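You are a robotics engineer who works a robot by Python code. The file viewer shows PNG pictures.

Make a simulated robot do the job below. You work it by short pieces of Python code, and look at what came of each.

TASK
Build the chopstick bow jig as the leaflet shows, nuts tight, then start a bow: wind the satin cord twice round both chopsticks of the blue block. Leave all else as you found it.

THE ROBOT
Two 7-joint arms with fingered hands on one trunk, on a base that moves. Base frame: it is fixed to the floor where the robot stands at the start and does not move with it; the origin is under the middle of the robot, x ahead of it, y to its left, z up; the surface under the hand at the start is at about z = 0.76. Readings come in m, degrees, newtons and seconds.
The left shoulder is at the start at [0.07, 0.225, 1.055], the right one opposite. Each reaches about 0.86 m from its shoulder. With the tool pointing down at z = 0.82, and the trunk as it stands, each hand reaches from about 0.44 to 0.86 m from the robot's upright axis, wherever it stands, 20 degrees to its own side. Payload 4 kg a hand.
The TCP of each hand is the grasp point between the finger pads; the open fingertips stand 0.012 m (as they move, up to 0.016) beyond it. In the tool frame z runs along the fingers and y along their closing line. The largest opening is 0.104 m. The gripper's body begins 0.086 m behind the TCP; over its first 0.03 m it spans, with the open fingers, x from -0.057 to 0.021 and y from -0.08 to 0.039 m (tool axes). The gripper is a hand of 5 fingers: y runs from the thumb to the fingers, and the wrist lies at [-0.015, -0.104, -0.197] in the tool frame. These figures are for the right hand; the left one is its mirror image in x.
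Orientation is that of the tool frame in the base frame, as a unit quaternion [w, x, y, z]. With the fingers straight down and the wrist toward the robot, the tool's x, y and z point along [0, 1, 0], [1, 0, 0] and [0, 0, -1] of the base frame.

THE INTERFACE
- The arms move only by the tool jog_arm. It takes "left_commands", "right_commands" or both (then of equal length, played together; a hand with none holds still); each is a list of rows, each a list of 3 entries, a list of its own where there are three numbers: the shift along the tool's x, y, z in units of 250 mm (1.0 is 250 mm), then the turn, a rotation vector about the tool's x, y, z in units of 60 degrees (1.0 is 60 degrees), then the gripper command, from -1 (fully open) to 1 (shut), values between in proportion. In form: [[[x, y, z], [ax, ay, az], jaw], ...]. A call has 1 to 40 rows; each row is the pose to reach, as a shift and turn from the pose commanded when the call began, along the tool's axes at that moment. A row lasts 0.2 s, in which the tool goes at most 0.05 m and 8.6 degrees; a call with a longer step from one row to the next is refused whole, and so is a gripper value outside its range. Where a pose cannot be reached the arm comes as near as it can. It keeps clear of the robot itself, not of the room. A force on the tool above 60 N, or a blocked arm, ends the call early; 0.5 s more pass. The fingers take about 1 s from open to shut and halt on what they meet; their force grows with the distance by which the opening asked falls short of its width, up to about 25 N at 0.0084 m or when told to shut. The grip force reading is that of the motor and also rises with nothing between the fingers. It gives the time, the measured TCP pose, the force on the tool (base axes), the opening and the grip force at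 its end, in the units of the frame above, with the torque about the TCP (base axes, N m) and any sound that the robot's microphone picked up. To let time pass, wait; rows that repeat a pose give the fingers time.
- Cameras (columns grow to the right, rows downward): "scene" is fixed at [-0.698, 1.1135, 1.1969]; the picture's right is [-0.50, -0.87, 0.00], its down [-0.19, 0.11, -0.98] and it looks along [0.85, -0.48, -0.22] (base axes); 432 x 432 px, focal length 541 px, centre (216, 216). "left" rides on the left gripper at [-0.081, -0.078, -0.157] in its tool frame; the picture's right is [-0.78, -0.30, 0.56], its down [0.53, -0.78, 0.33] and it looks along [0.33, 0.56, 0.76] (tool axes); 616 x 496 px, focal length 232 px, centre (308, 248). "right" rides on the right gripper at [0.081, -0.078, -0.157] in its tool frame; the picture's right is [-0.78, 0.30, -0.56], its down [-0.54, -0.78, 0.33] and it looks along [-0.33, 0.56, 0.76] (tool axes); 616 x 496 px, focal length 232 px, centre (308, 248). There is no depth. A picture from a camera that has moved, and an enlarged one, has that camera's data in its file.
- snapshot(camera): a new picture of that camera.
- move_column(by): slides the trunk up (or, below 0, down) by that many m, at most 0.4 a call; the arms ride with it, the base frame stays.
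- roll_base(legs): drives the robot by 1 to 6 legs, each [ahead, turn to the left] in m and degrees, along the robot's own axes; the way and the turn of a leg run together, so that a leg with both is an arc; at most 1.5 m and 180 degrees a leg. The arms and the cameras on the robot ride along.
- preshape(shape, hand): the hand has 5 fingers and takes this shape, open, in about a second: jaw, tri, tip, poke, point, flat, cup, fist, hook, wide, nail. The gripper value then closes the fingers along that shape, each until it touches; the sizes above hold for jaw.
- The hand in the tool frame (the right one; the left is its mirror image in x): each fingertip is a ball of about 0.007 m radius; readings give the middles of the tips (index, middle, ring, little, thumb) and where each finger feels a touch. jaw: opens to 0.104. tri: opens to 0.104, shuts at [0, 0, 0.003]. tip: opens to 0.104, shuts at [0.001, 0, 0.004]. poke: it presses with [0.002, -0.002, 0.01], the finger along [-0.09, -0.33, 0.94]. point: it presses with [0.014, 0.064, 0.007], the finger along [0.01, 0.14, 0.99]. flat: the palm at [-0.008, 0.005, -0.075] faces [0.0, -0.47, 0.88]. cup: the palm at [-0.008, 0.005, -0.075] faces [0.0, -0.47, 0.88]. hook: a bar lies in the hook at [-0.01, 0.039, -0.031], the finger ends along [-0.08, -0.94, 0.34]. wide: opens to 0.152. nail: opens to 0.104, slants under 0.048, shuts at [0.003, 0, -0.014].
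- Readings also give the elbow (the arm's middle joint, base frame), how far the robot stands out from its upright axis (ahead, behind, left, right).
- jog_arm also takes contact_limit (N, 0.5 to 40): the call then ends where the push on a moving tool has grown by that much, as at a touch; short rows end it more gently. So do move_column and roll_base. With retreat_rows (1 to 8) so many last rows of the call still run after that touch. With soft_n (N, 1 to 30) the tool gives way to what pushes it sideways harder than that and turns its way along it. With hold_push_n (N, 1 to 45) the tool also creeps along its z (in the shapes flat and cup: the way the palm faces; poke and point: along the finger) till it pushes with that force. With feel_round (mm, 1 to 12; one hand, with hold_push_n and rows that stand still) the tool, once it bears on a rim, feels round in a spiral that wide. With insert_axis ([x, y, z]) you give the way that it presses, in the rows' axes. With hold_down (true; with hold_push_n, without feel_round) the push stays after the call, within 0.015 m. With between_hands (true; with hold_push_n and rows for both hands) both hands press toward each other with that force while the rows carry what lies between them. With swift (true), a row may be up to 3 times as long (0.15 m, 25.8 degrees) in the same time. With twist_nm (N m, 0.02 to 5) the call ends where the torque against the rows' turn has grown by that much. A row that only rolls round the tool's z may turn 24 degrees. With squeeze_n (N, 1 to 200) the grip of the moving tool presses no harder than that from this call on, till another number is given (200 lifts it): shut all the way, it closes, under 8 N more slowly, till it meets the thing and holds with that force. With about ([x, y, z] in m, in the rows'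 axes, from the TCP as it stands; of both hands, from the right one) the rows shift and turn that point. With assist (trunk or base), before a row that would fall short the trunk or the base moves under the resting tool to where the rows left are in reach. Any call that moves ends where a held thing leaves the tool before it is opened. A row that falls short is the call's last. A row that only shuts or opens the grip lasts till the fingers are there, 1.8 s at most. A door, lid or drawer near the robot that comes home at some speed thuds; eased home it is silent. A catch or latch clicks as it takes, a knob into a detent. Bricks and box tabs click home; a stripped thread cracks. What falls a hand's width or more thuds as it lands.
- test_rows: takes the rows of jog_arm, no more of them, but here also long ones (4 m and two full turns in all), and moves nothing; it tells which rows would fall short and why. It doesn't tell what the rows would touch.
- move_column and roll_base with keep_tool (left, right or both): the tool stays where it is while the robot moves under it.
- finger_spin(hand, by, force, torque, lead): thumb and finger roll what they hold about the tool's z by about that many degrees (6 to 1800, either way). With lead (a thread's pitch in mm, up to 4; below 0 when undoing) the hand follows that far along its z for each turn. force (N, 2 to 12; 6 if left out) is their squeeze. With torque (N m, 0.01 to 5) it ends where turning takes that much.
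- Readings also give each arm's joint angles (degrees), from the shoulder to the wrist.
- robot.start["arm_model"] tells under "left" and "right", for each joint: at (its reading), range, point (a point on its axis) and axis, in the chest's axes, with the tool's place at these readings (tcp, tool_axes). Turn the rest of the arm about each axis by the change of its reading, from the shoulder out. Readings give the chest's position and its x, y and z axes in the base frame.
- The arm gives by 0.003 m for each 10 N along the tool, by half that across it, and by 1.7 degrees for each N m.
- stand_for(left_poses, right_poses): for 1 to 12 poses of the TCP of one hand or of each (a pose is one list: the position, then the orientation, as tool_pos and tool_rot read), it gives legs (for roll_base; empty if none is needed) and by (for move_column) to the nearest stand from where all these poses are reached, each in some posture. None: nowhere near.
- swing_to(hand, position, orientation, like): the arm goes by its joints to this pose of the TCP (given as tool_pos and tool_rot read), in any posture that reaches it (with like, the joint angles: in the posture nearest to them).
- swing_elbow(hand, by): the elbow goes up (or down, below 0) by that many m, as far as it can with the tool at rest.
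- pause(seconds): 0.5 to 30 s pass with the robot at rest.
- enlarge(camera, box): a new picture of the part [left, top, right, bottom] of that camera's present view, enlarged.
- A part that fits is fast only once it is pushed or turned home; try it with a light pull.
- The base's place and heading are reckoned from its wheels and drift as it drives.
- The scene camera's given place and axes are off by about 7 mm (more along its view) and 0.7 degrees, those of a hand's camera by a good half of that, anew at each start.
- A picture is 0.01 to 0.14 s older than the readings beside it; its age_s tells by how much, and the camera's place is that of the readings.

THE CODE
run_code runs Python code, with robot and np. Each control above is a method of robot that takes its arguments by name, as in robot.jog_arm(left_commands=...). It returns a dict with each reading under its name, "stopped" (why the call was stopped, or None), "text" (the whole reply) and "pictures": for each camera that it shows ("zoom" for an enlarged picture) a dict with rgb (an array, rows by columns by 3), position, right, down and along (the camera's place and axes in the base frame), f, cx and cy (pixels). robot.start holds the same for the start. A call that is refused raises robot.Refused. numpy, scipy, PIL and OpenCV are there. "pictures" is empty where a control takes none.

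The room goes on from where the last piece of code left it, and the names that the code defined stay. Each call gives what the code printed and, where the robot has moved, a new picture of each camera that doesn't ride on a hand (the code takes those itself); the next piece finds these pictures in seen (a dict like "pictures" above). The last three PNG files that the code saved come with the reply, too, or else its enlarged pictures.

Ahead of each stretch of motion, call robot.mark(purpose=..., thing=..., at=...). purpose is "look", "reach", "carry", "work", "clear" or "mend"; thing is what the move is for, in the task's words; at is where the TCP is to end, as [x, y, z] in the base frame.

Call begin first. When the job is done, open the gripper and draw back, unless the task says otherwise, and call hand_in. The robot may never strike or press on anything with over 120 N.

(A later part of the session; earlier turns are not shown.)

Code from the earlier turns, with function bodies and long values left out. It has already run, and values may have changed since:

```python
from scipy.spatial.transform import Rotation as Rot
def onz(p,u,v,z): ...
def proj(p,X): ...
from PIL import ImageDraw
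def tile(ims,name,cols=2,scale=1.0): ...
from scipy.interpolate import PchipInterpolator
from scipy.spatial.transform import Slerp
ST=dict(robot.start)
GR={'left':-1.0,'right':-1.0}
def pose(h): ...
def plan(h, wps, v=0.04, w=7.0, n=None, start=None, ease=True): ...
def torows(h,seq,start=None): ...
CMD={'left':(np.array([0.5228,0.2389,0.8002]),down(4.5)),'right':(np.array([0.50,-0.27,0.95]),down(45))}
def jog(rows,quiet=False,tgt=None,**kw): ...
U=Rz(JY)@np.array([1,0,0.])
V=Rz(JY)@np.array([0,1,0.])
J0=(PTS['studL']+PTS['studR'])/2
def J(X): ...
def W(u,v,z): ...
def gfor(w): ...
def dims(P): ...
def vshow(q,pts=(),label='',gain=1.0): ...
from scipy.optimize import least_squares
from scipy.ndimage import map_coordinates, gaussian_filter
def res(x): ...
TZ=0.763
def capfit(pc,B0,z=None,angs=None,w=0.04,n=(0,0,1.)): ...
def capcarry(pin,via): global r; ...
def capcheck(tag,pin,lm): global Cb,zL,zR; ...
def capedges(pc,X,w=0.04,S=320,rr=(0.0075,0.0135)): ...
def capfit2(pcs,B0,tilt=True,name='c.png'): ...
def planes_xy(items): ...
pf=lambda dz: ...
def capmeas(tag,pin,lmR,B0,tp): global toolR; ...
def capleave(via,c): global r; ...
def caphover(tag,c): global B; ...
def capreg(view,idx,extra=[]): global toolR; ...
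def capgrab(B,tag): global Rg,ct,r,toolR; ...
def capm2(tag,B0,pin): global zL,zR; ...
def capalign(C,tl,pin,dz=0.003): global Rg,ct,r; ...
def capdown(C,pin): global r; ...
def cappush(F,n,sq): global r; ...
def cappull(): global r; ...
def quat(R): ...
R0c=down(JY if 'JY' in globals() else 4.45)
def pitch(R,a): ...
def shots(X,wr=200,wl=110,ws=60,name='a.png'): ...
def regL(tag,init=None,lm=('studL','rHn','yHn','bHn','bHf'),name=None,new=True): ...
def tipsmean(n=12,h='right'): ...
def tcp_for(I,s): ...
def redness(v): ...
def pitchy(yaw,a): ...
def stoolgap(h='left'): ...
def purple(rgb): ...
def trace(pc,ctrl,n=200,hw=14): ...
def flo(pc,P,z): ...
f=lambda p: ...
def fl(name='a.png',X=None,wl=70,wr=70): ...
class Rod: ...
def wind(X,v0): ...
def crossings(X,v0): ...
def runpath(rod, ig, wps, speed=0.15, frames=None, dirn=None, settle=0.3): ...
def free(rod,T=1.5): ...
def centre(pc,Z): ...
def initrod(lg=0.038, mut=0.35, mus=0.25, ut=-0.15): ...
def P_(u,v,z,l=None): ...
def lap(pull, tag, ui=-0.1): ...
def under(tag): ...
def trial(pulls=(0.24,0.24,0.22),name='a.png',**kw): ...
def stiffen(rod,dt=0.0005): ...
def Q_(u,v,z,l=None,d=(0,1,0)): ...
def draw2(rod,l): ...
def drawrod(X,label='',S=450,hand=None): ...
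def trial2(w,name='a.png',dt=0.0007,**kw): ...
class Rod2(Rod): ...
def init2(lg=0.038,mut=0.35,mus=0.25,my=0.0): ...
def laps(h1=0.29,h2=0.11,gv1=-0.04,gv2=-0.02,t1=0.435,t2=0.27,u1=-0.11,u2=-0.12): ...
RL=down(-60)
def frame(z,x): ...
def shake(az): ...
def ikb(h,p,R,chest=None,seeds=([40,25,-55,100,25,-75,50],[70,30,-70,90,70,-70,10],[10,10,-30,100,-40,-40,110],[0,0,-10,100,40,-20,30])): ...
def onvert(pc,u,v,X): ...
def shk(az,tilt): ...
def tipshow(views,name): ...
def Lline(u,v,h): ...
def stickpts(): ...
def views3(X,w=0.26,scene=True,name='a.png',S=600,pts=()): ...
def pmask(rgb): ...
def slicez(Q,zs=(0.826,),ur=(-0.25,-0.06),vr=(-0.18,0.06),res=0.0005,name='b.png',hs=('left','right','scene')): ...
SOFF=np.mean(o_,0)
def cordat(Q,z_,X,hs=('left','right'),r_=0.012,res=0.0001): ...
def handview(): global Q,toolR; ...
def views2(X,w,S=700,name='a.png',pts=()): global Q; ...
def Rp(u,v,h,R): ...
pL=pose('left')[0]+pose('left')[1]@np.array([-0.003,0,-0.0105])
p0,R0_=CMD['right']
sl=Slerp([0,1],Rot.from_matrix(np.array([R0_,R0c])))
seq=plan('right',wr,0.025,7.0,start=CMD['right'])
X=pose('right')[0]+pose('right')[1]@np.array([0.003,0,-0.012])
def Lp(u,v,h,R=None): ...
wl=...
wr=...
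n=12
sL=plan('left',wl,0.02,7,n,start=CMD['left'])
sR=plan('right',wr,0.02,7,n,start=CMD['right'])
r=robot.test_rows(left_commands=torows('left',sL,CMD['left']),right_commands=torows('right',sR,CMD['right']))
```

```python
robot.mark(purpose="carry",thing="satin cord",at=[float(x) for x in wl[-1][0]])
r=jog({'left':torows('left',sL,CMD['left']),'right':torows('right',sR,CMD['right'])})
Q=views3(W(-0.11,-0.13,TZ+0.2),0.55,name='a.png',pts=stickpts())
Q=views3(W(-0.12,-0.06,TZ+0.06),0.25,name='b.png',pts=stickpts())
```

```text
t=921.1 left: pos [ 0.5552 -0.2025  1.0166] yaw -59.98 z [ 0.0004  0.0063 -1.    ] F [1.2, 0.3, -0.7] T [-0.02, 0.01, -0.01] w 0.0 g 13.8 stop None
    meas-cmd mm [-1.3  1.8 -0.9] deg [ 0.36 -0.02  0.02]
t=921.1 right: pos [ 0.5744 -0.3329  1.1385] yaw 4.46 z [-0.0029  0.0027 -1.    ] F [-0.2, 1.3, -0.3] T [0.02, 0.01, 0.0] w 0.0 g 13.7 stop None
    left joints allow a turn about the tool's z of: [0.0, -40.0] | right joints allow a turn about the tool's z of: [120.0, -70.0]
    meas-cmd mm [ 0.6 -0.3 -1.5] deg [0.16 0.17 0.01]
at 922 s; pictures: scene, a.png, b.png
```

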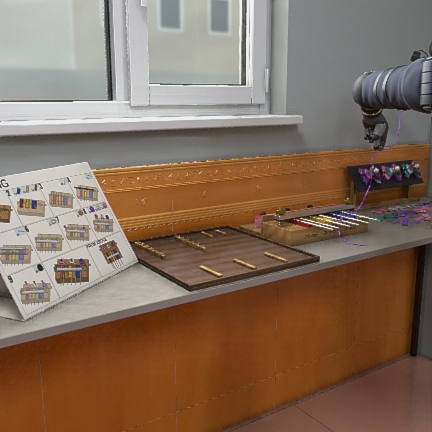

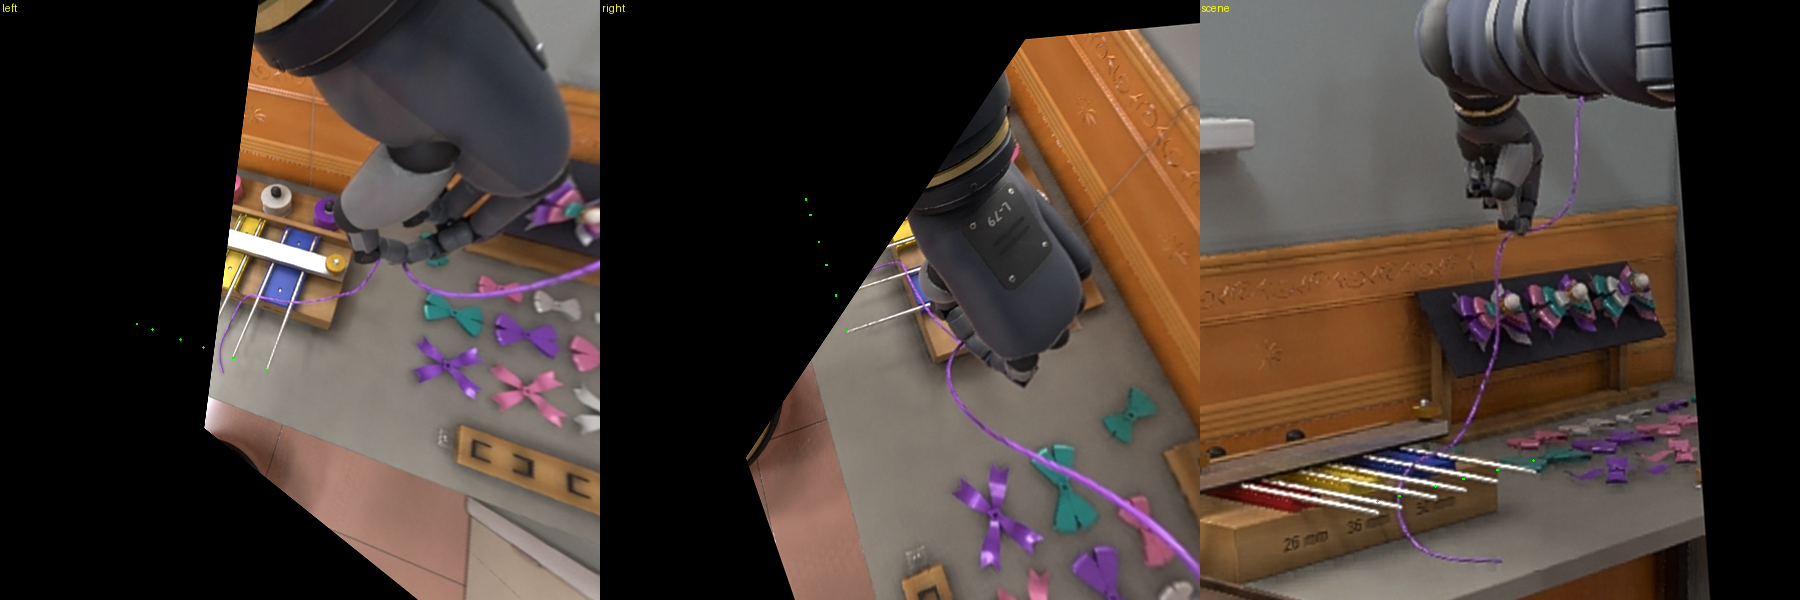

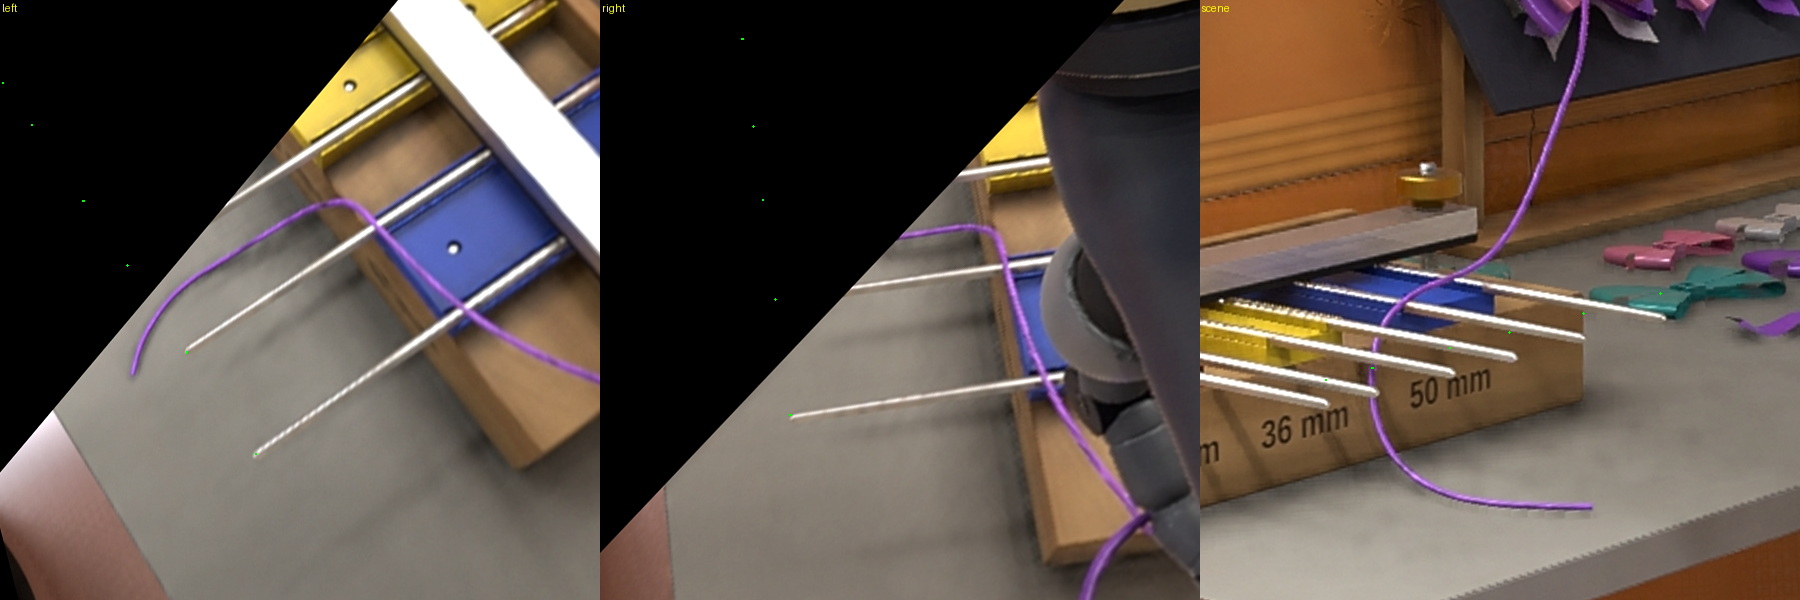

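```python
pO=W(-0.125,0.185,TZ+0.20)
g_=gfor(0.03)
wl=[(Lp(-0.09,-0.15,0.29),RL,g_),(Lp(-0.11,0.0,0.27),RL,g_),(pO,RL,g_)]
sL=[(CMD['left'][0],CMD['left'][1],g_)]*1
GR['left']=g_
sL=sL+plan('left',wl,0.04,7,start=CMD['left'])
r=robot.test_rows(left_commands=torows('left',sL,CMD['left'])); print(r['text'])
if 'every row' in r['text']:
    robot.mark(purpose="clear",thing="satin cord",at=[float(x) for x in pO])
    r=jog({'left':torows('left',sL,CMD['left'])})
    Q=views3(W(-0.11,-0.13,TZ+0.2),0.55,name='a.png',pts=stickpts())
    Q=views3(W(-0.12,-0.06,TZ+0.06),0.25,name='b.png',pts=stickpts())
```

```text
every row is in reach
left fingertips at the last pose, as now bent (base frame): [[0.479, 0.163, 0.977], [0.485, 0.175, 1.023], [0.499, 0.185, 1.03], [0.508, 0.193, 1.034], [0.474, 0.174, 0.978]]
t=925.3 left: pos [0.4794 0.1706 0.9635] yaw -59.98 z [ 0.0033  0.003  -1.    ] F [0.1, -1.1, 0.1] T [0.02, -0.02, 0.05] w 0.0322 g 0.0 stop None
    left joints allow a turn about the tool's z of: [150.0, -180.0]
    meas-cmd mm [-0.2  1.   0.5] deg [ 0.17 -0.19  0.02]
at 928 s; pictures: scene, a.png, b.png
```

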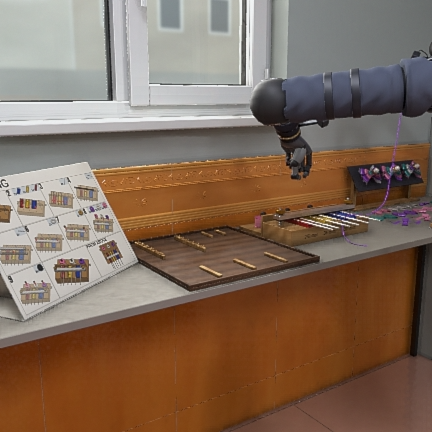

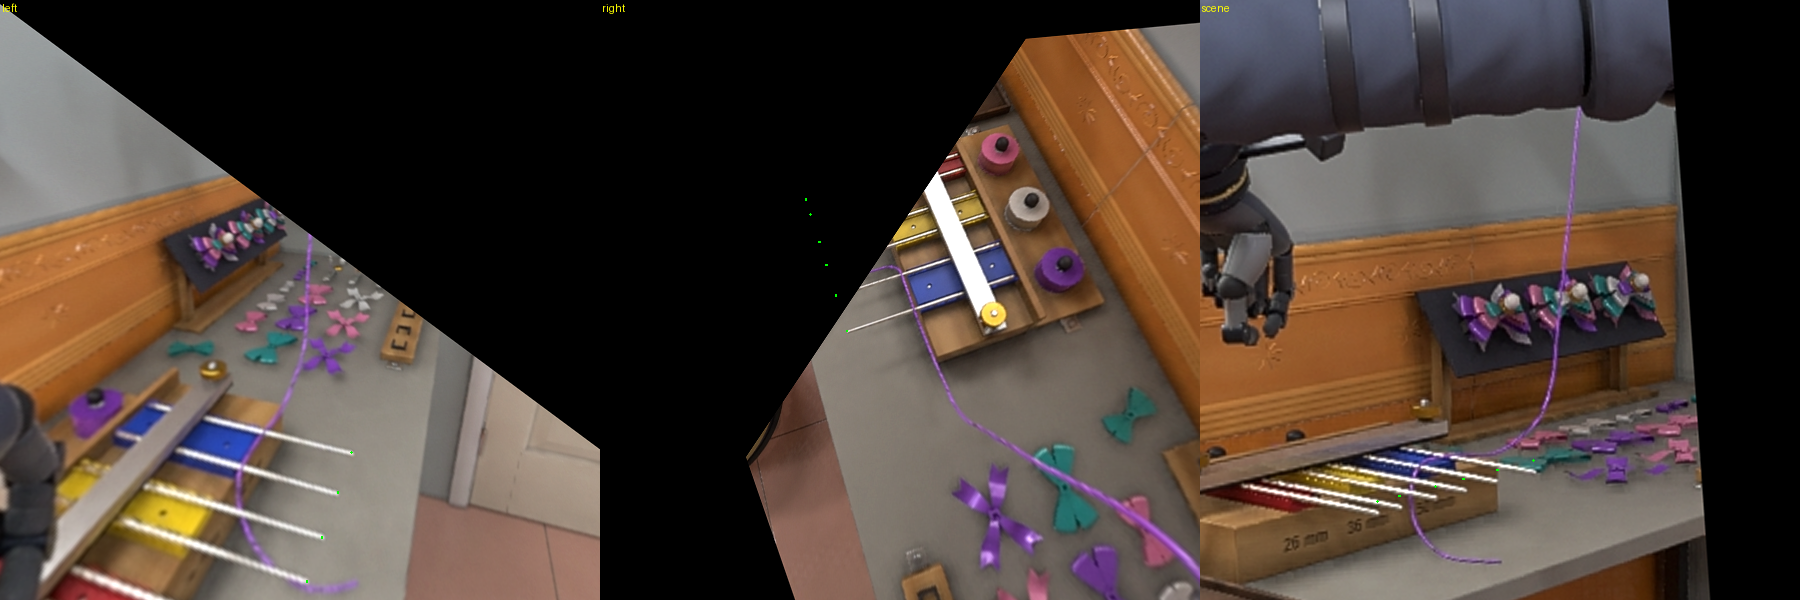

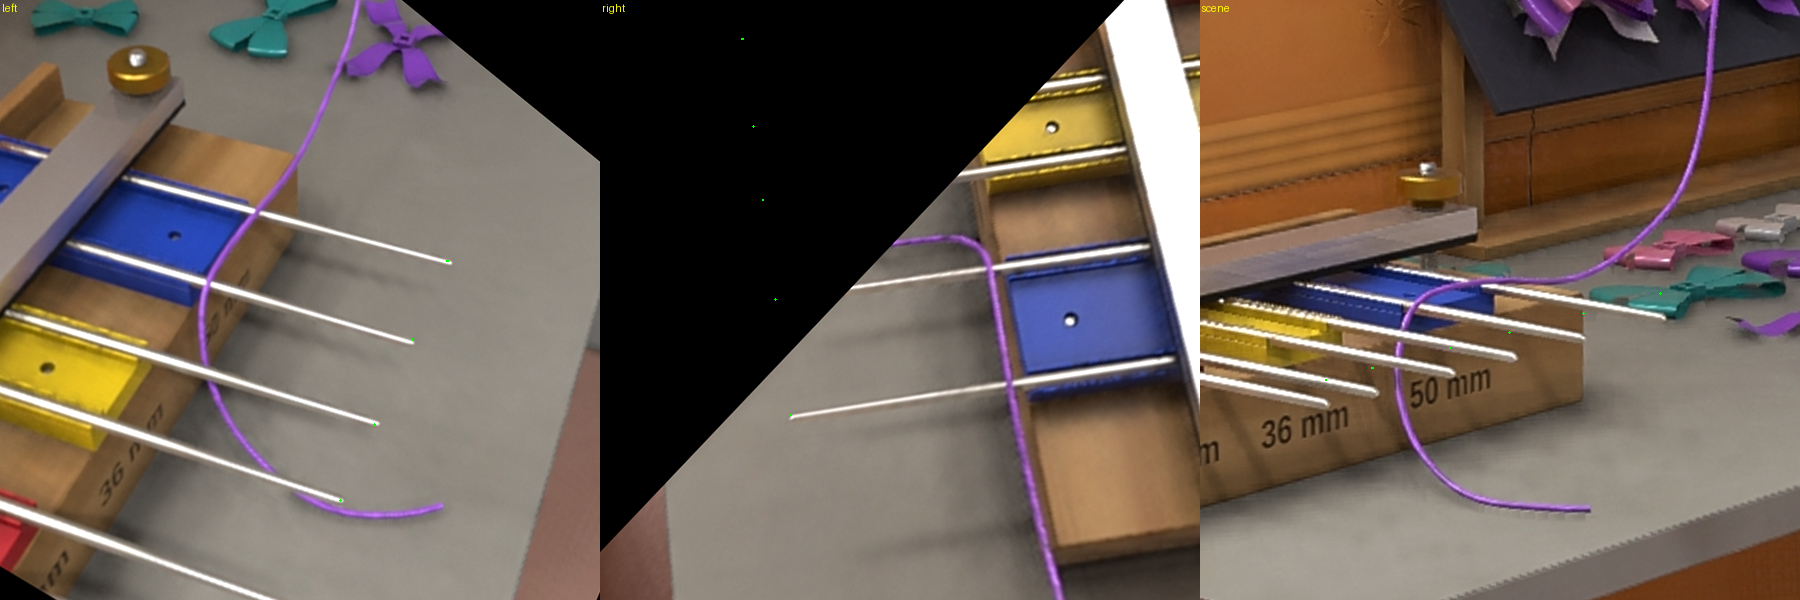

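```python
from scipy.ndimage import distance_transform_edt
def toW(X): X=np.asarray(X); return J0*[1,1,0]+X[...,0:1]*U+X[...,1:2]*V+(X[...,2:3]+TZ)*np.array([0,0,1.])
def pinchJ(): p,R=pose('right'); return J(p+R@np.array([0.003,0,-0.013]))-[0,0,TZ]
def resamp(P,N=72,ds=0.01):
    P=np.array(P,float); s=np.r_[0,np.cumsum(np.linalg.norm(np.diff(P,axis=0),axis=1))]; f_=PchipInterpolator(s,P); t=np.linspace(0,s[-1],2000); D=f_(t); s2=np.r_[0,np.cumsum(np.linalg.norm(np.diff(D,axis=0),axis=1))]
    print('len',round(s2[-1],3)); q=np.linspace(0,s2[-1],N); return np.stack([np.interp(q,s2,D[:,k]) for k in range(3)],1)
def showfit(Qs,X,name='a.png'):
    ims=[]
    for Q in Qs:
        for h,q in Q.items():
            im=vshow(q,(),h,1.15); d=ImageDraw.Draw(im); uv=proj(q,toW(X)-SOFF*(h=='scene'))
            for i,(a,b) in enumerate(uv):
                d.ellipse([a-1,b-1,a+1,b+1],fill=(0,255,0))
                if i%10==0: d.text((a+3,b-4),str(i),fill=(255,255,0))
            ims.append(im)
    tile(ims,name,3)
def fitcord(Qs,X0,fix=None,ends=(),wb=0.25,cap=0.012,ds=None,it=60,wp=0.02):
    Vw=[]
    for Q in Qs:
        for h,q in Q.items():
            m=pmask(q['rgb'])>0; valid=q['rgb'].sum(2)>0; sd=distance_transform_edt(~m)-distance_transform_edt(m); sd=gaussian_filter(sd,1.0)
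            Vw.append((h,q,sd,valid))
    N=len(X0)
    def f_(x):
        X=x[:-1].reshape(N,3); d_=x[-1]; Xw=toW(X); o=[]
        for h,q,sd,valid in Vw:
            P=Xw-SOFF*(h=='scene'); uv=proj(q,P); dep=(P-q['position'])@q['along']; S=sd.shape[0]
            v=map_coordinates(sd,[uv[:,1]-0.5,uv[:,0]-0.5],order=1,mode='nearest')*dep/q['f']+0.0012
            ok=q['ok']; v=np.maximum(v,0); o.append(ok*cap*np.tanh(v/cap))
        o.append(5*(np.linalg.norm(np.diff(X,axis=0),axis=1)-d_)); o.append(wb*np.diff(X,2,axis=0).ravel()); o.append(wp*(X-X0).ravel()); o.append(3*np.minimum(X[:,2]-0.00115,0))
        for i,p in (fix or {}).items(): o.append(2*(X[i]-p))
        if ds: o.append([50*(d_-ds)])
        return np.concatenate(o)
    for h,q,sd,valid in Vw:
        uv=proj(q,toW(X0)-SOFF*(h=='scene')); q['ok']=(map_coordinates(distance_transform_edt(np.pad(valid,1))[1:-1,1:-1],[uv[:,1],uv[:,0]],order=1,mode='constant')>8).astype(float)
    s=least_squares(f_,np.r_[X0.ravel(),0.01],x_scale=0.003,max_nfev=it,diff_step=None)
    print('ds',s.x[-1]*1000,'cost',s.cost*1e6); return s.x[:-1].reshape(N,3)
Q1=views3(W(-0.11,-0.13,TZ+0.2),0.55,name='a.png'); Q2=views3(W(-0.12,-0.06,TZ+0.06),0.25,name='b.png')
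e=onz(Q2['left'],(442,506),TZ+0.001) if 0 else None
pj=pinchJ(); print(pj)
```

```text
[-0.0694 -0.3204  0.3887]
at 928 s; pictures: a.png, b.png
```

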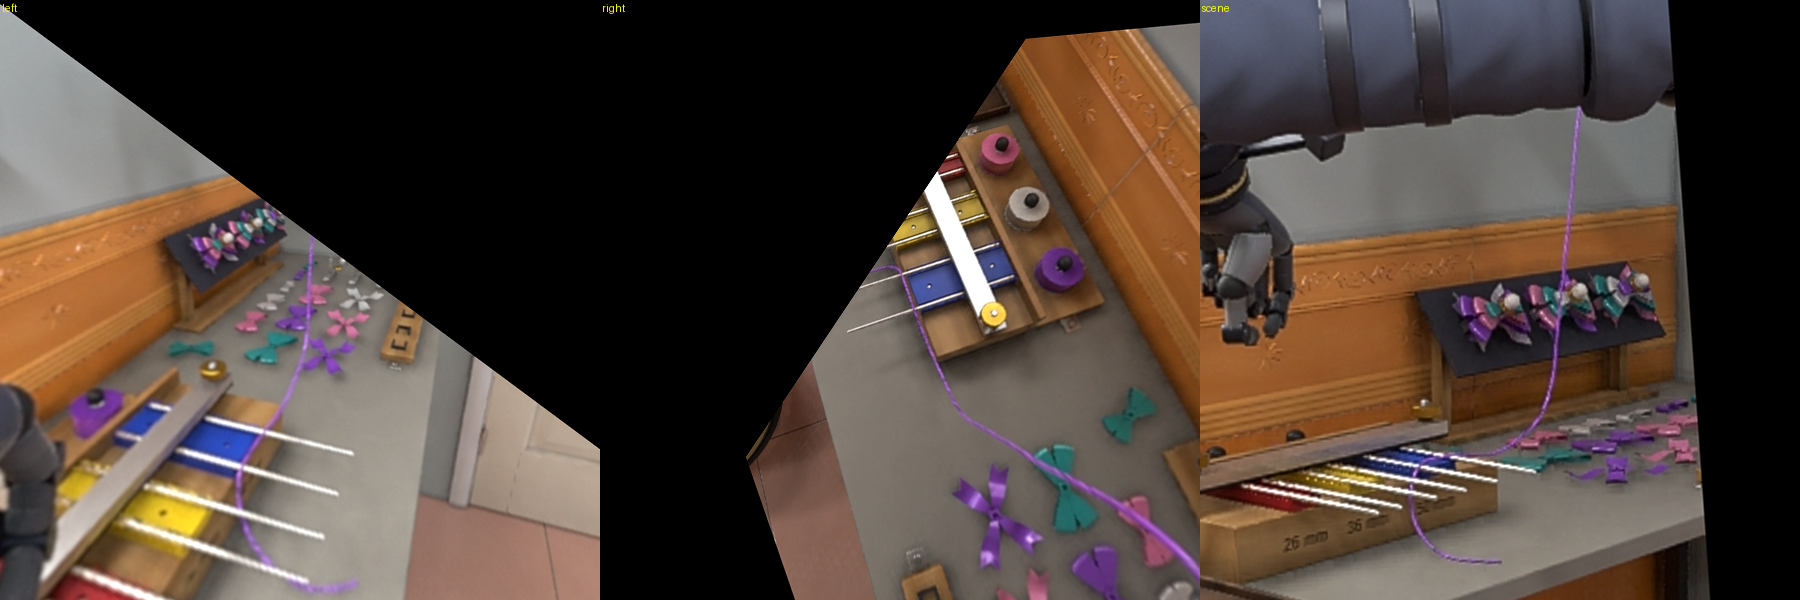

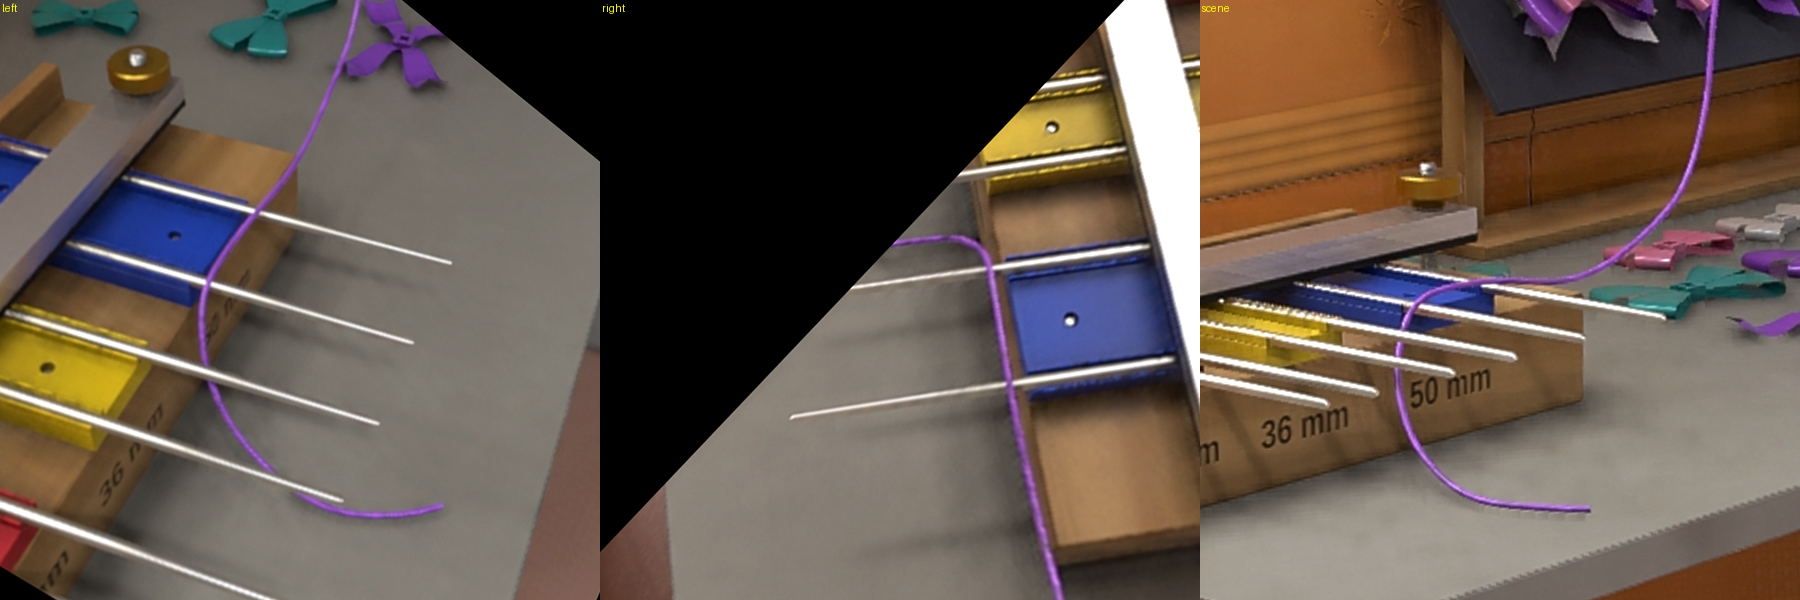

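```python
e=J(onz(Q2['left'],442,506,TZ+0.001))-[0,0,TZ]; e2=J(onz(Q2['scene'],390,509,TZ+0.001+-SOFF[2])+SOFF)-[0,0,TZ]; print(e,e2,SOFF)
X0=resamp([pj+[0,-0.028,0],pj,pj+[0,0.022,-0.02],(-0.072,-0.285,0.30),(-0.075,-0.26,0.20),(-0.08,-0.22,0.11),(-0.082,-0.17,0.07),(-0.082,-0.103,0.067),(-0.082,-0.053,0.067),(-0.09,-0.03,0.045),(-0.115,-0.018,0.012),(-0.155,-0.015,0.001),e])
Xf=fitcord([Q1,Q2],X0,fix={0:pj+[0,-0.028,0],3:pj+[0,0.002,0],71:e})
showfit([Q1,Q2],Xf); print(np.round(Xf[::3]*1000))
```

```text
[-0.1976 -0.0249  0.001 ] [-0.1959 -0.0257  0.001 ] [ 0.0025 -0.0008  0.0098]
len 0.678
ds 10.20446356118697 cost 963.1786902515285
[[ -69. -347.  388.]
 [ -68. -318.  387.]
 [ -75. -294.  376.]
 [ -72. -292.  346.]
 [ -69. -291.  315.]
 [ -73. -283.  286.]
 [ -75. -275.  257.]
 [ -72. -274.  226.]
 [ -78. -262.  202.]
 [ -77. -259.  172.]
 [ -81. -249.  144.]
 [ -82. -241.  115.]
 [ -82. -226.   90.]
 [ -80. -201.   71.]
 [ -81. -172.   61.]
 [ -83. -142.   60.]
 [ -83. -112.   64.]
 [ -83.  -82.   68.]
 [ -83.  -53.   68.]
 [ -87.  -32.   49.]
 [-100.  -20.   25.]
 [-124.  -12.    9.]
 [-150.   -7.    1.]
 [-179.  -12.    1.]]
at 928 s; pictures: a.png
```

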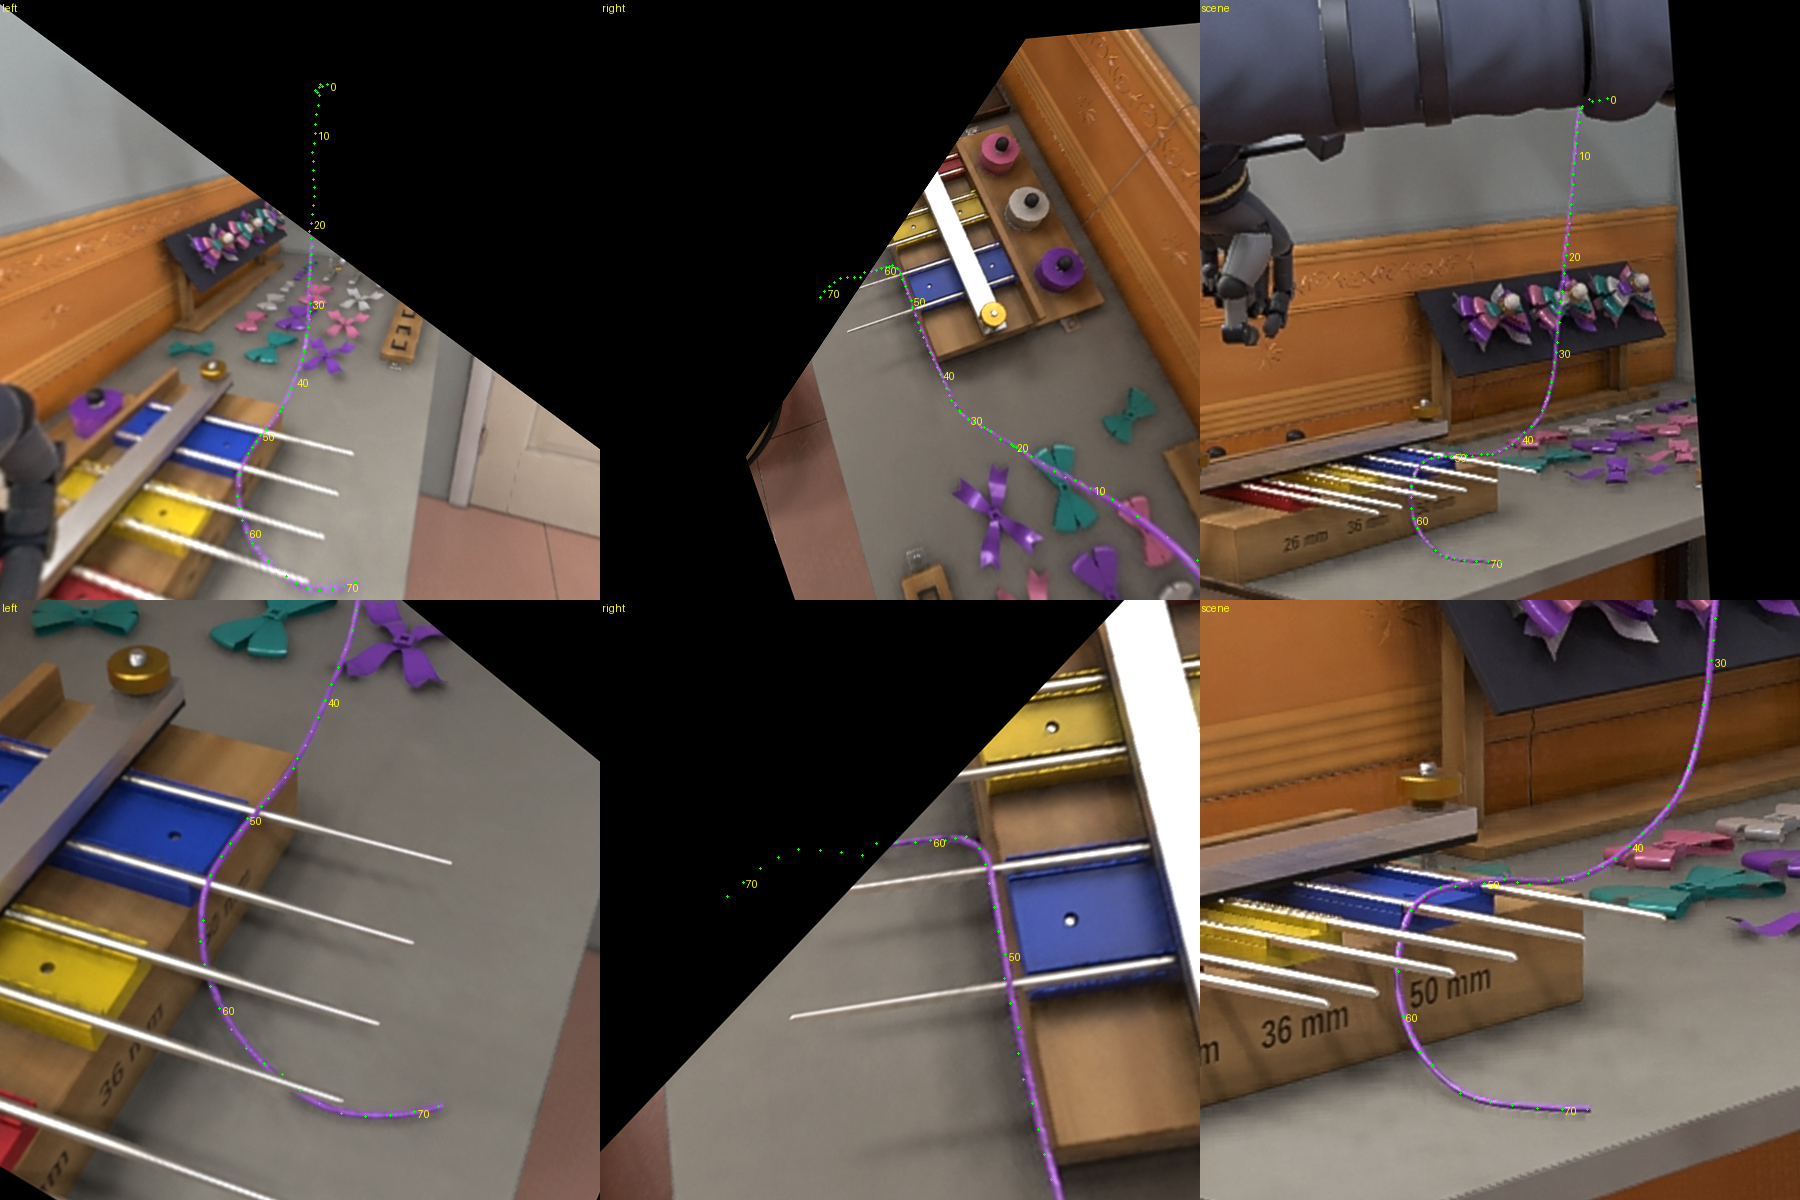

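```python
import time
Xf=fitcord([Q1,Q2],Xf,fix={0:pj+[0,-0.028,0],3:pj+[0,0.002,0],71:e},wb=0.8)
def mkrod(X,lg=0.038,mut=0.35,mus=0.25,my=0.0,dt=0.0007,hold=3):
    X=X.copy(); 
    # exact 10 mm links, grown from the middle
    m=54; Y=X.copy()
    for i in range(m+1,len(X)): d=X[i]-Y[i-1]; Y[i]=Y[i-1]+0.01*d/np.linalg.norm(d)
    for i in range(m-1,-1,-1): d=X[i]-Y[i+1]; Y[i]=Y[i+1]+0.01*d/np.linalg.norm(d)
    Y[:,2]=np.maximum(Y[:,2],0.0012)
    rod=Rod2(Y,lg=lg,mut=mut,mus=mus)
    if my: rod.k2=rod.kb; rod.ky=my*1e-6/lg**3
    return stiffen(rod,dt)
def trial3(X,w,name='a.png',**kw):
    fr=[]; rod=mkrod(X,**kw); runpath(rod,3,w,frames=fr); free(rod,1.5)
    lab='free %.2f %.2f %.2f y%.2f\n'%(wind(rod.X,-0.053),wind(rod.X,-0.078),wind(rod.X,-0.103),wind(rod.X,-0.007))+crossings(rod.X,-0.078); print(kw,lab)
    fr.append(drawrod(rod.X,lab))
    if name: tile(fr,name,6)
    return rod
print(np.round(Xf[50:58]*1000,1))
t0=time.time()
w=[Q_(*pj,'now')]+laps(gv2=-0.048)[6:]
rod=trial3(Xf,w); print(time.time()-t0)
```

```text
ds 10.019541206883604 cost 1024.4594339682017
[[-82.  -93.9  66.6]
 [-82.1 -83.9  67.8]
 [-82.2 -73.9  68.6]
 [-82.4 -63.9  68.8]
 [-82.5 -54.1  67.3]
 [-83.4 -44.9  63.4]
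 [-85.  -37.2  57.5]
 [-87.1 -31.5  49.6]]
{} free -2.70 -2.67 -2.66 y0.21
T-112/74 b-140/36 T-119/73 b-92/35 T-74/76
21.271140098571777
at 928 s; pictures: a.png
```

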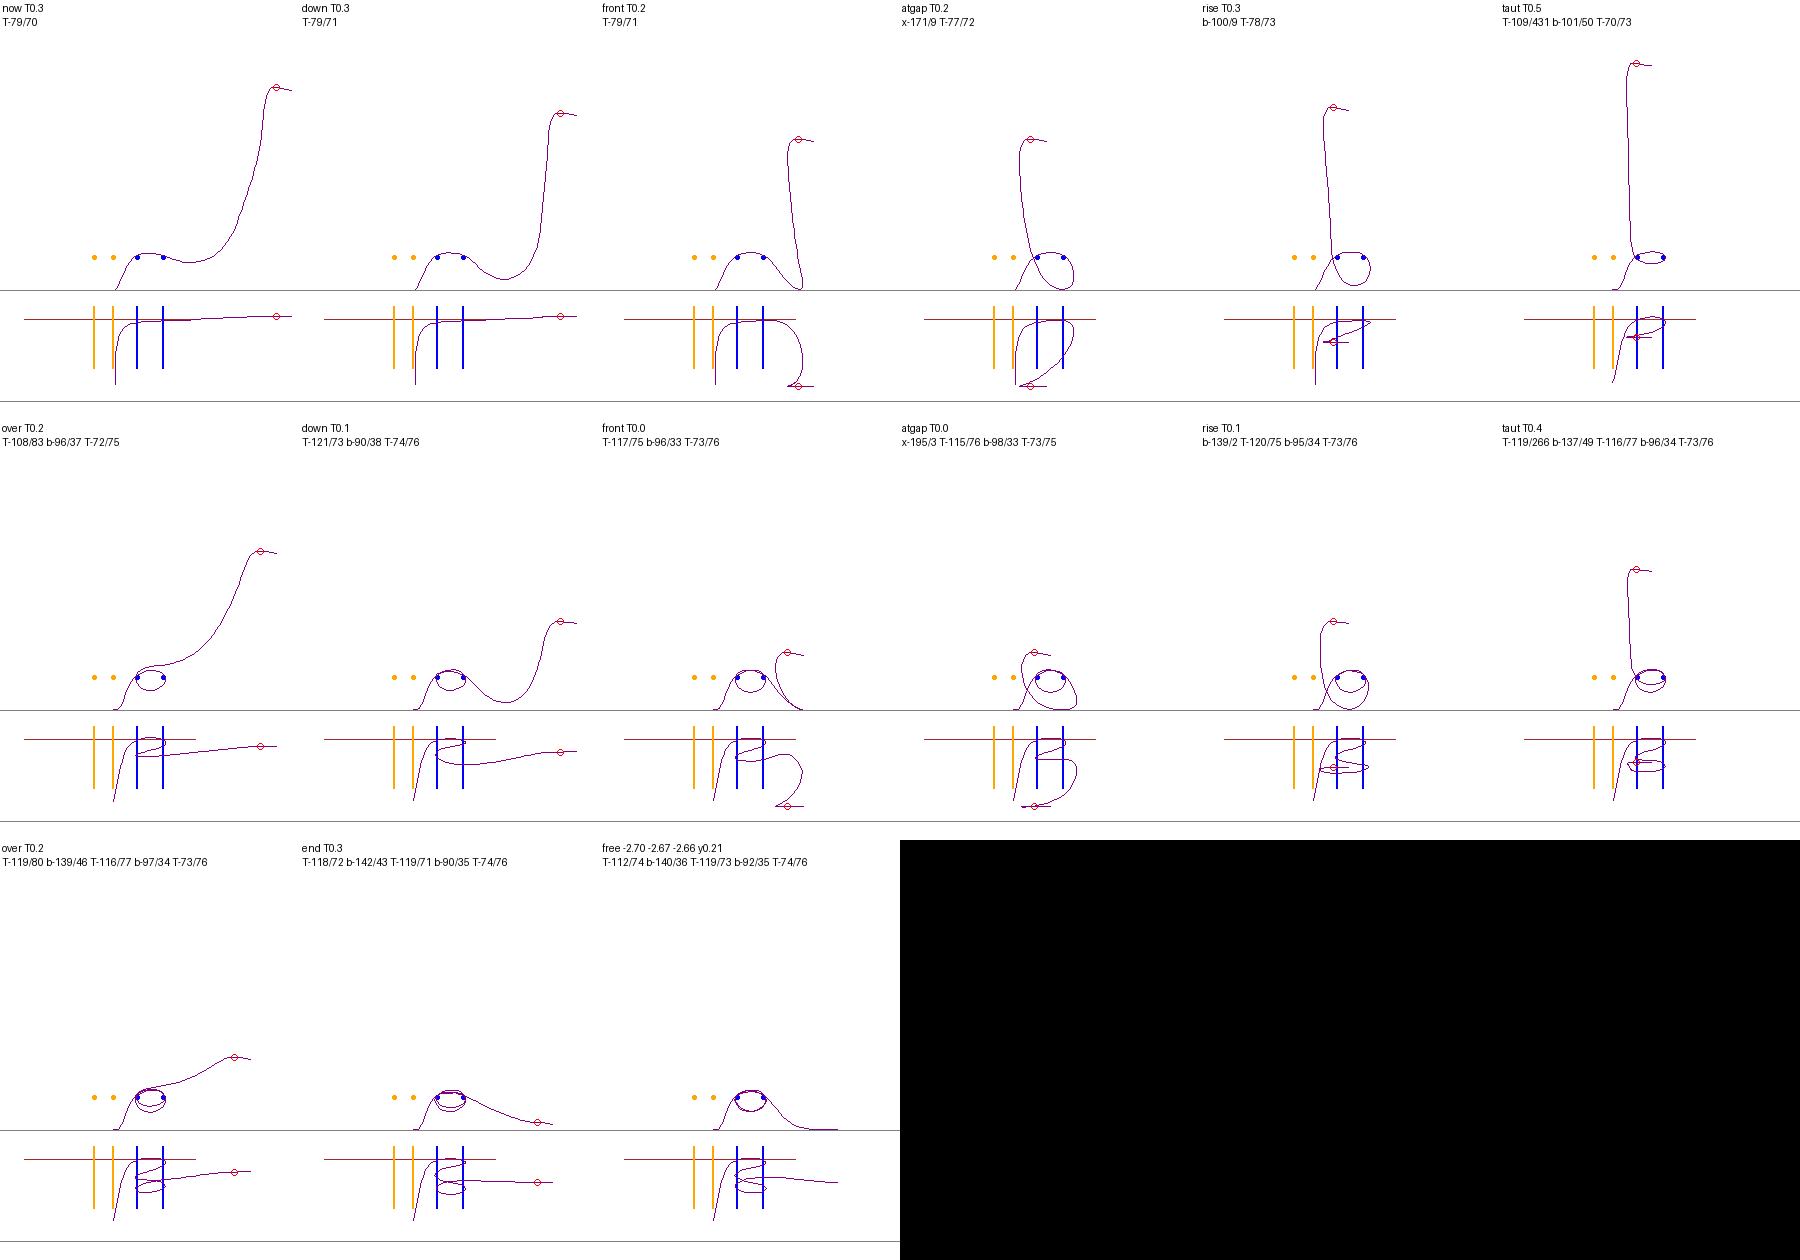

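```python
def rpath(pts,R=None,v=0.025,**kw):
    R=R0c if R is None else R
    wps=[(Rp(*p[:3],R),R,1.0)+tuple(p[3:]) for p in pts]
    seq=plan('right',wps,v,7.0,start=CMD['right']); rows=torows('right',seq,CMD['right'])
    r=robot.test_rows(right_commands=rows)
    if 'every row' not in r['text']: print(r['text']); return None
    robot.mark(purpose="work",thing="satin cord",at=[float(x) for x in wps[-1][0]])
    return jog({'right':rows},**kw)
r=rpath([(-0.075,-0.295,0.34),(-0.14,-0.24,0.295),(-0.20,-0.17,0.29),(-0.21,-0.10,0.29),(-0.205,-0.045,0.29)])
Q1=views3(W(-0.14,-0.06,TZ+0.15),0.42,name='a.png'); Q2=views3(W(-0.14,-0.06,TZ+0.06),0.25,name='c.png',pts=stickpts())
slicez(Q2,(0.826,0.84,0.81),name=None)
```

```text
t=931.9 right: pos [ 0.4184 -0.0691  1.0426] yaw 4.30 z [-0.0015  0.0014 -1.    ] F [-0.8, -0.4, 1.0] T [0.02, -0.04, -0.01] w 0.0 g 13.4 stop None
    right joints allow a turn about the tool's z of: [110.0, -230.0]
    meas-cmd mm [ 0.5 -0.2  2.6] deg [ 0.08  0.08 -0.15]
h 63: [(-79, -77), (-85, -40), (-124, -86), (-203, -63), (-204, -55)]
h 77: [(-85, -71), (-88, -46), (-88, -48), (-88, -43), (-88, -44), (-201, -62), (-204, -50)]
h 47: [(-72, -72), (-90, -29), (-109, -108), (-120, -98), (-140, -81), (-154, -71), (-203, -64), (-204, -60)]
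at 932 s; pictures: scene, a.png, c.png
```

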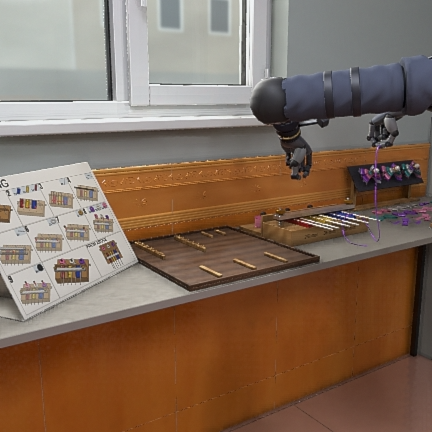

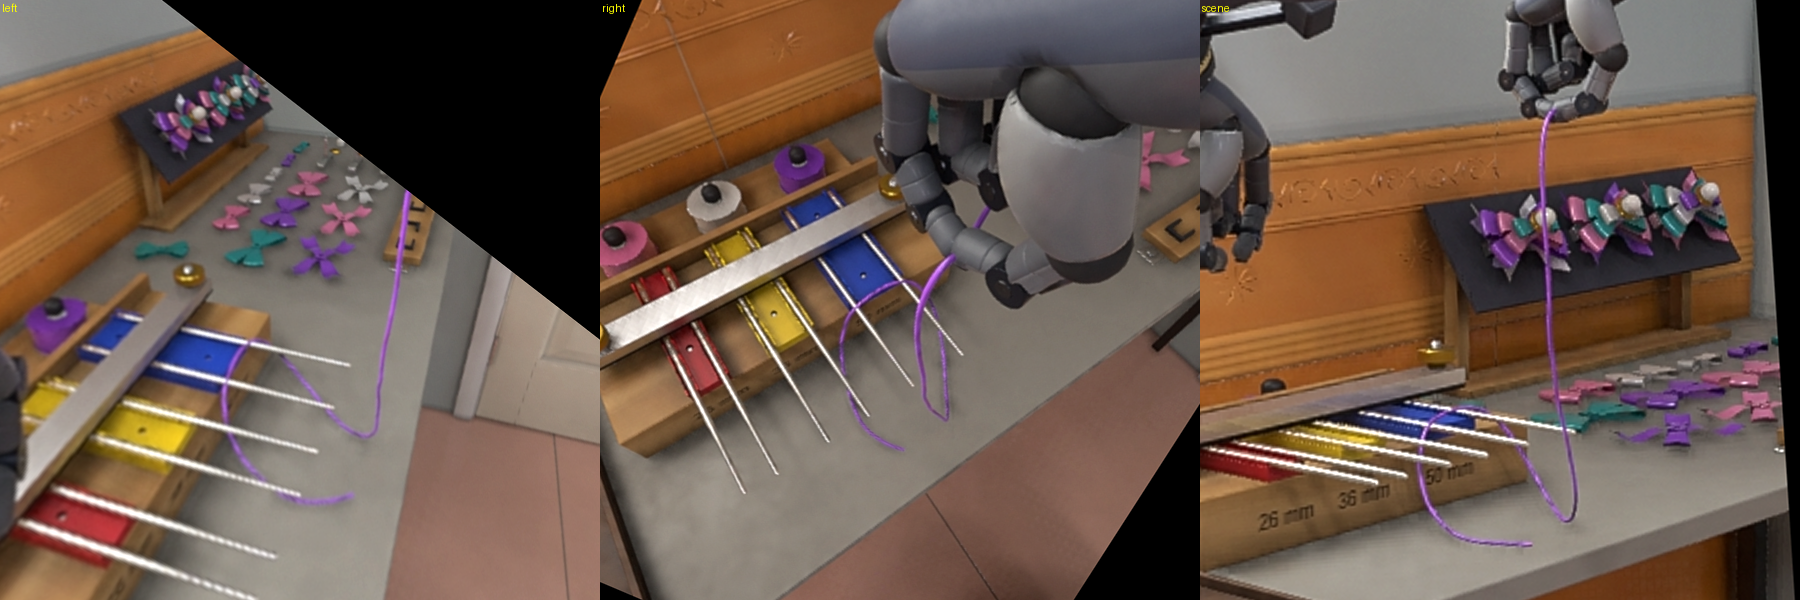

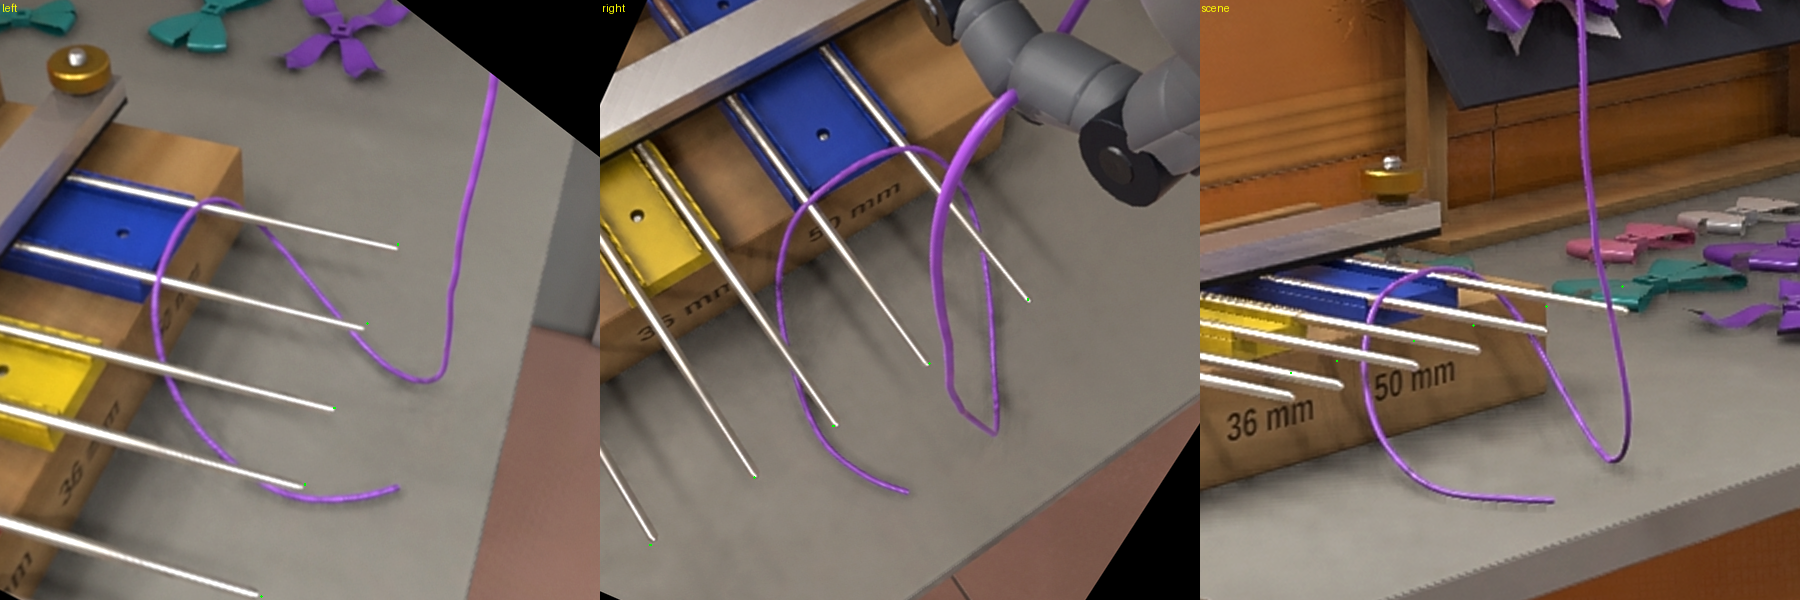

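```python
pj=pinchJ(); print(pj)
e=J(onz(Q2['left'],398,488,TZ+0.001))-[0,0,TZ]; print(e)
X0=resamp([pj+[0,-0.028,0],pj,pj+[0,0.022,-0.02],(-0.205,-0.025,0.2),(-0.204,-0.04,0.12),(-0.204,-0.056,0.063),(-0.198,-0.075,0.02),(-0.175,-0.095,0.005),(-0.13,-0.12,0.02),(-0.095,-0.125,0.048),(-0.082,-0.103,0.067),(-0.082,-0.053,0.067),(-0.09,-0.03,0.045),(-0.115,-0.018,0.012),(-0.155,-0.007,0.001),e])
Xf=fitcord([Q1,Q2],X0,fix={0:pj+[0,-0.028,0],3:pj+[0,0.002,0],71:e},wb=0.6,ds=0.00995)
showfit([Q1,Q2],Xf); print(np.round(Xf[::2]*1000).tolist())
```

```text
[-0.2045 -0.0452  0.2926]
[-0.1957 -0.0226  0.001 ]
len 0.705
ds 9.965410350495706 cost 851.81422626897
[[-202.0, -71.0, 293.0], [-201.0, -51.0, 295.0], [-206.0, -33.0, 290.0], [-209.0, -21.0, 275.0], [-209.0, -20.0, 255.0], [-209.0, -23.0, 235.0], [-208.0, -25.0, 215.0], [-208.0, -28.0, 196.0], [-207.0, -30.0, 176.0], [-206.0, -32.0, 156.0], [-204.0, -36.0, 137.0], [-205.0, -39.0, 117.0], [-203.0, -44.0, 98.0], [-204.0, -50.0, 79.0], [-205.0, -56.0, 60.0], [-204.0, -62.0, 41.0], [-199.0, -69.0, 23.0], [-189.0, -78.0, 8.0], [-174.0, -89.0, 1.0], [-158.0, -100.0, 1.0], [-142.0, -110.0, 6.0], [-126.0, -117.0, 16.0], [-112.0, -120.0, 30.0], [-100.0, -116.0, 47.0], [-87.0, -110.0, 61.0], [-81.0, -93.0, 69.0], [-81.0, -74.0, 71.0], [-82.0, -54.0, 68.0], [-84.0, -39.0, 56.0], [-89.0, -30.0, 39.0], [-98.0, -23.0, 23.0], [-112.0, -16.0, 12.0], [-130.0, -10.0, 5.0], [-149.0, -6.0, 1.0], [-169.0, -9.0, 1.0], [-187.0, -17.0, 1.0]]
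at 932 s; pictures: a.png
```

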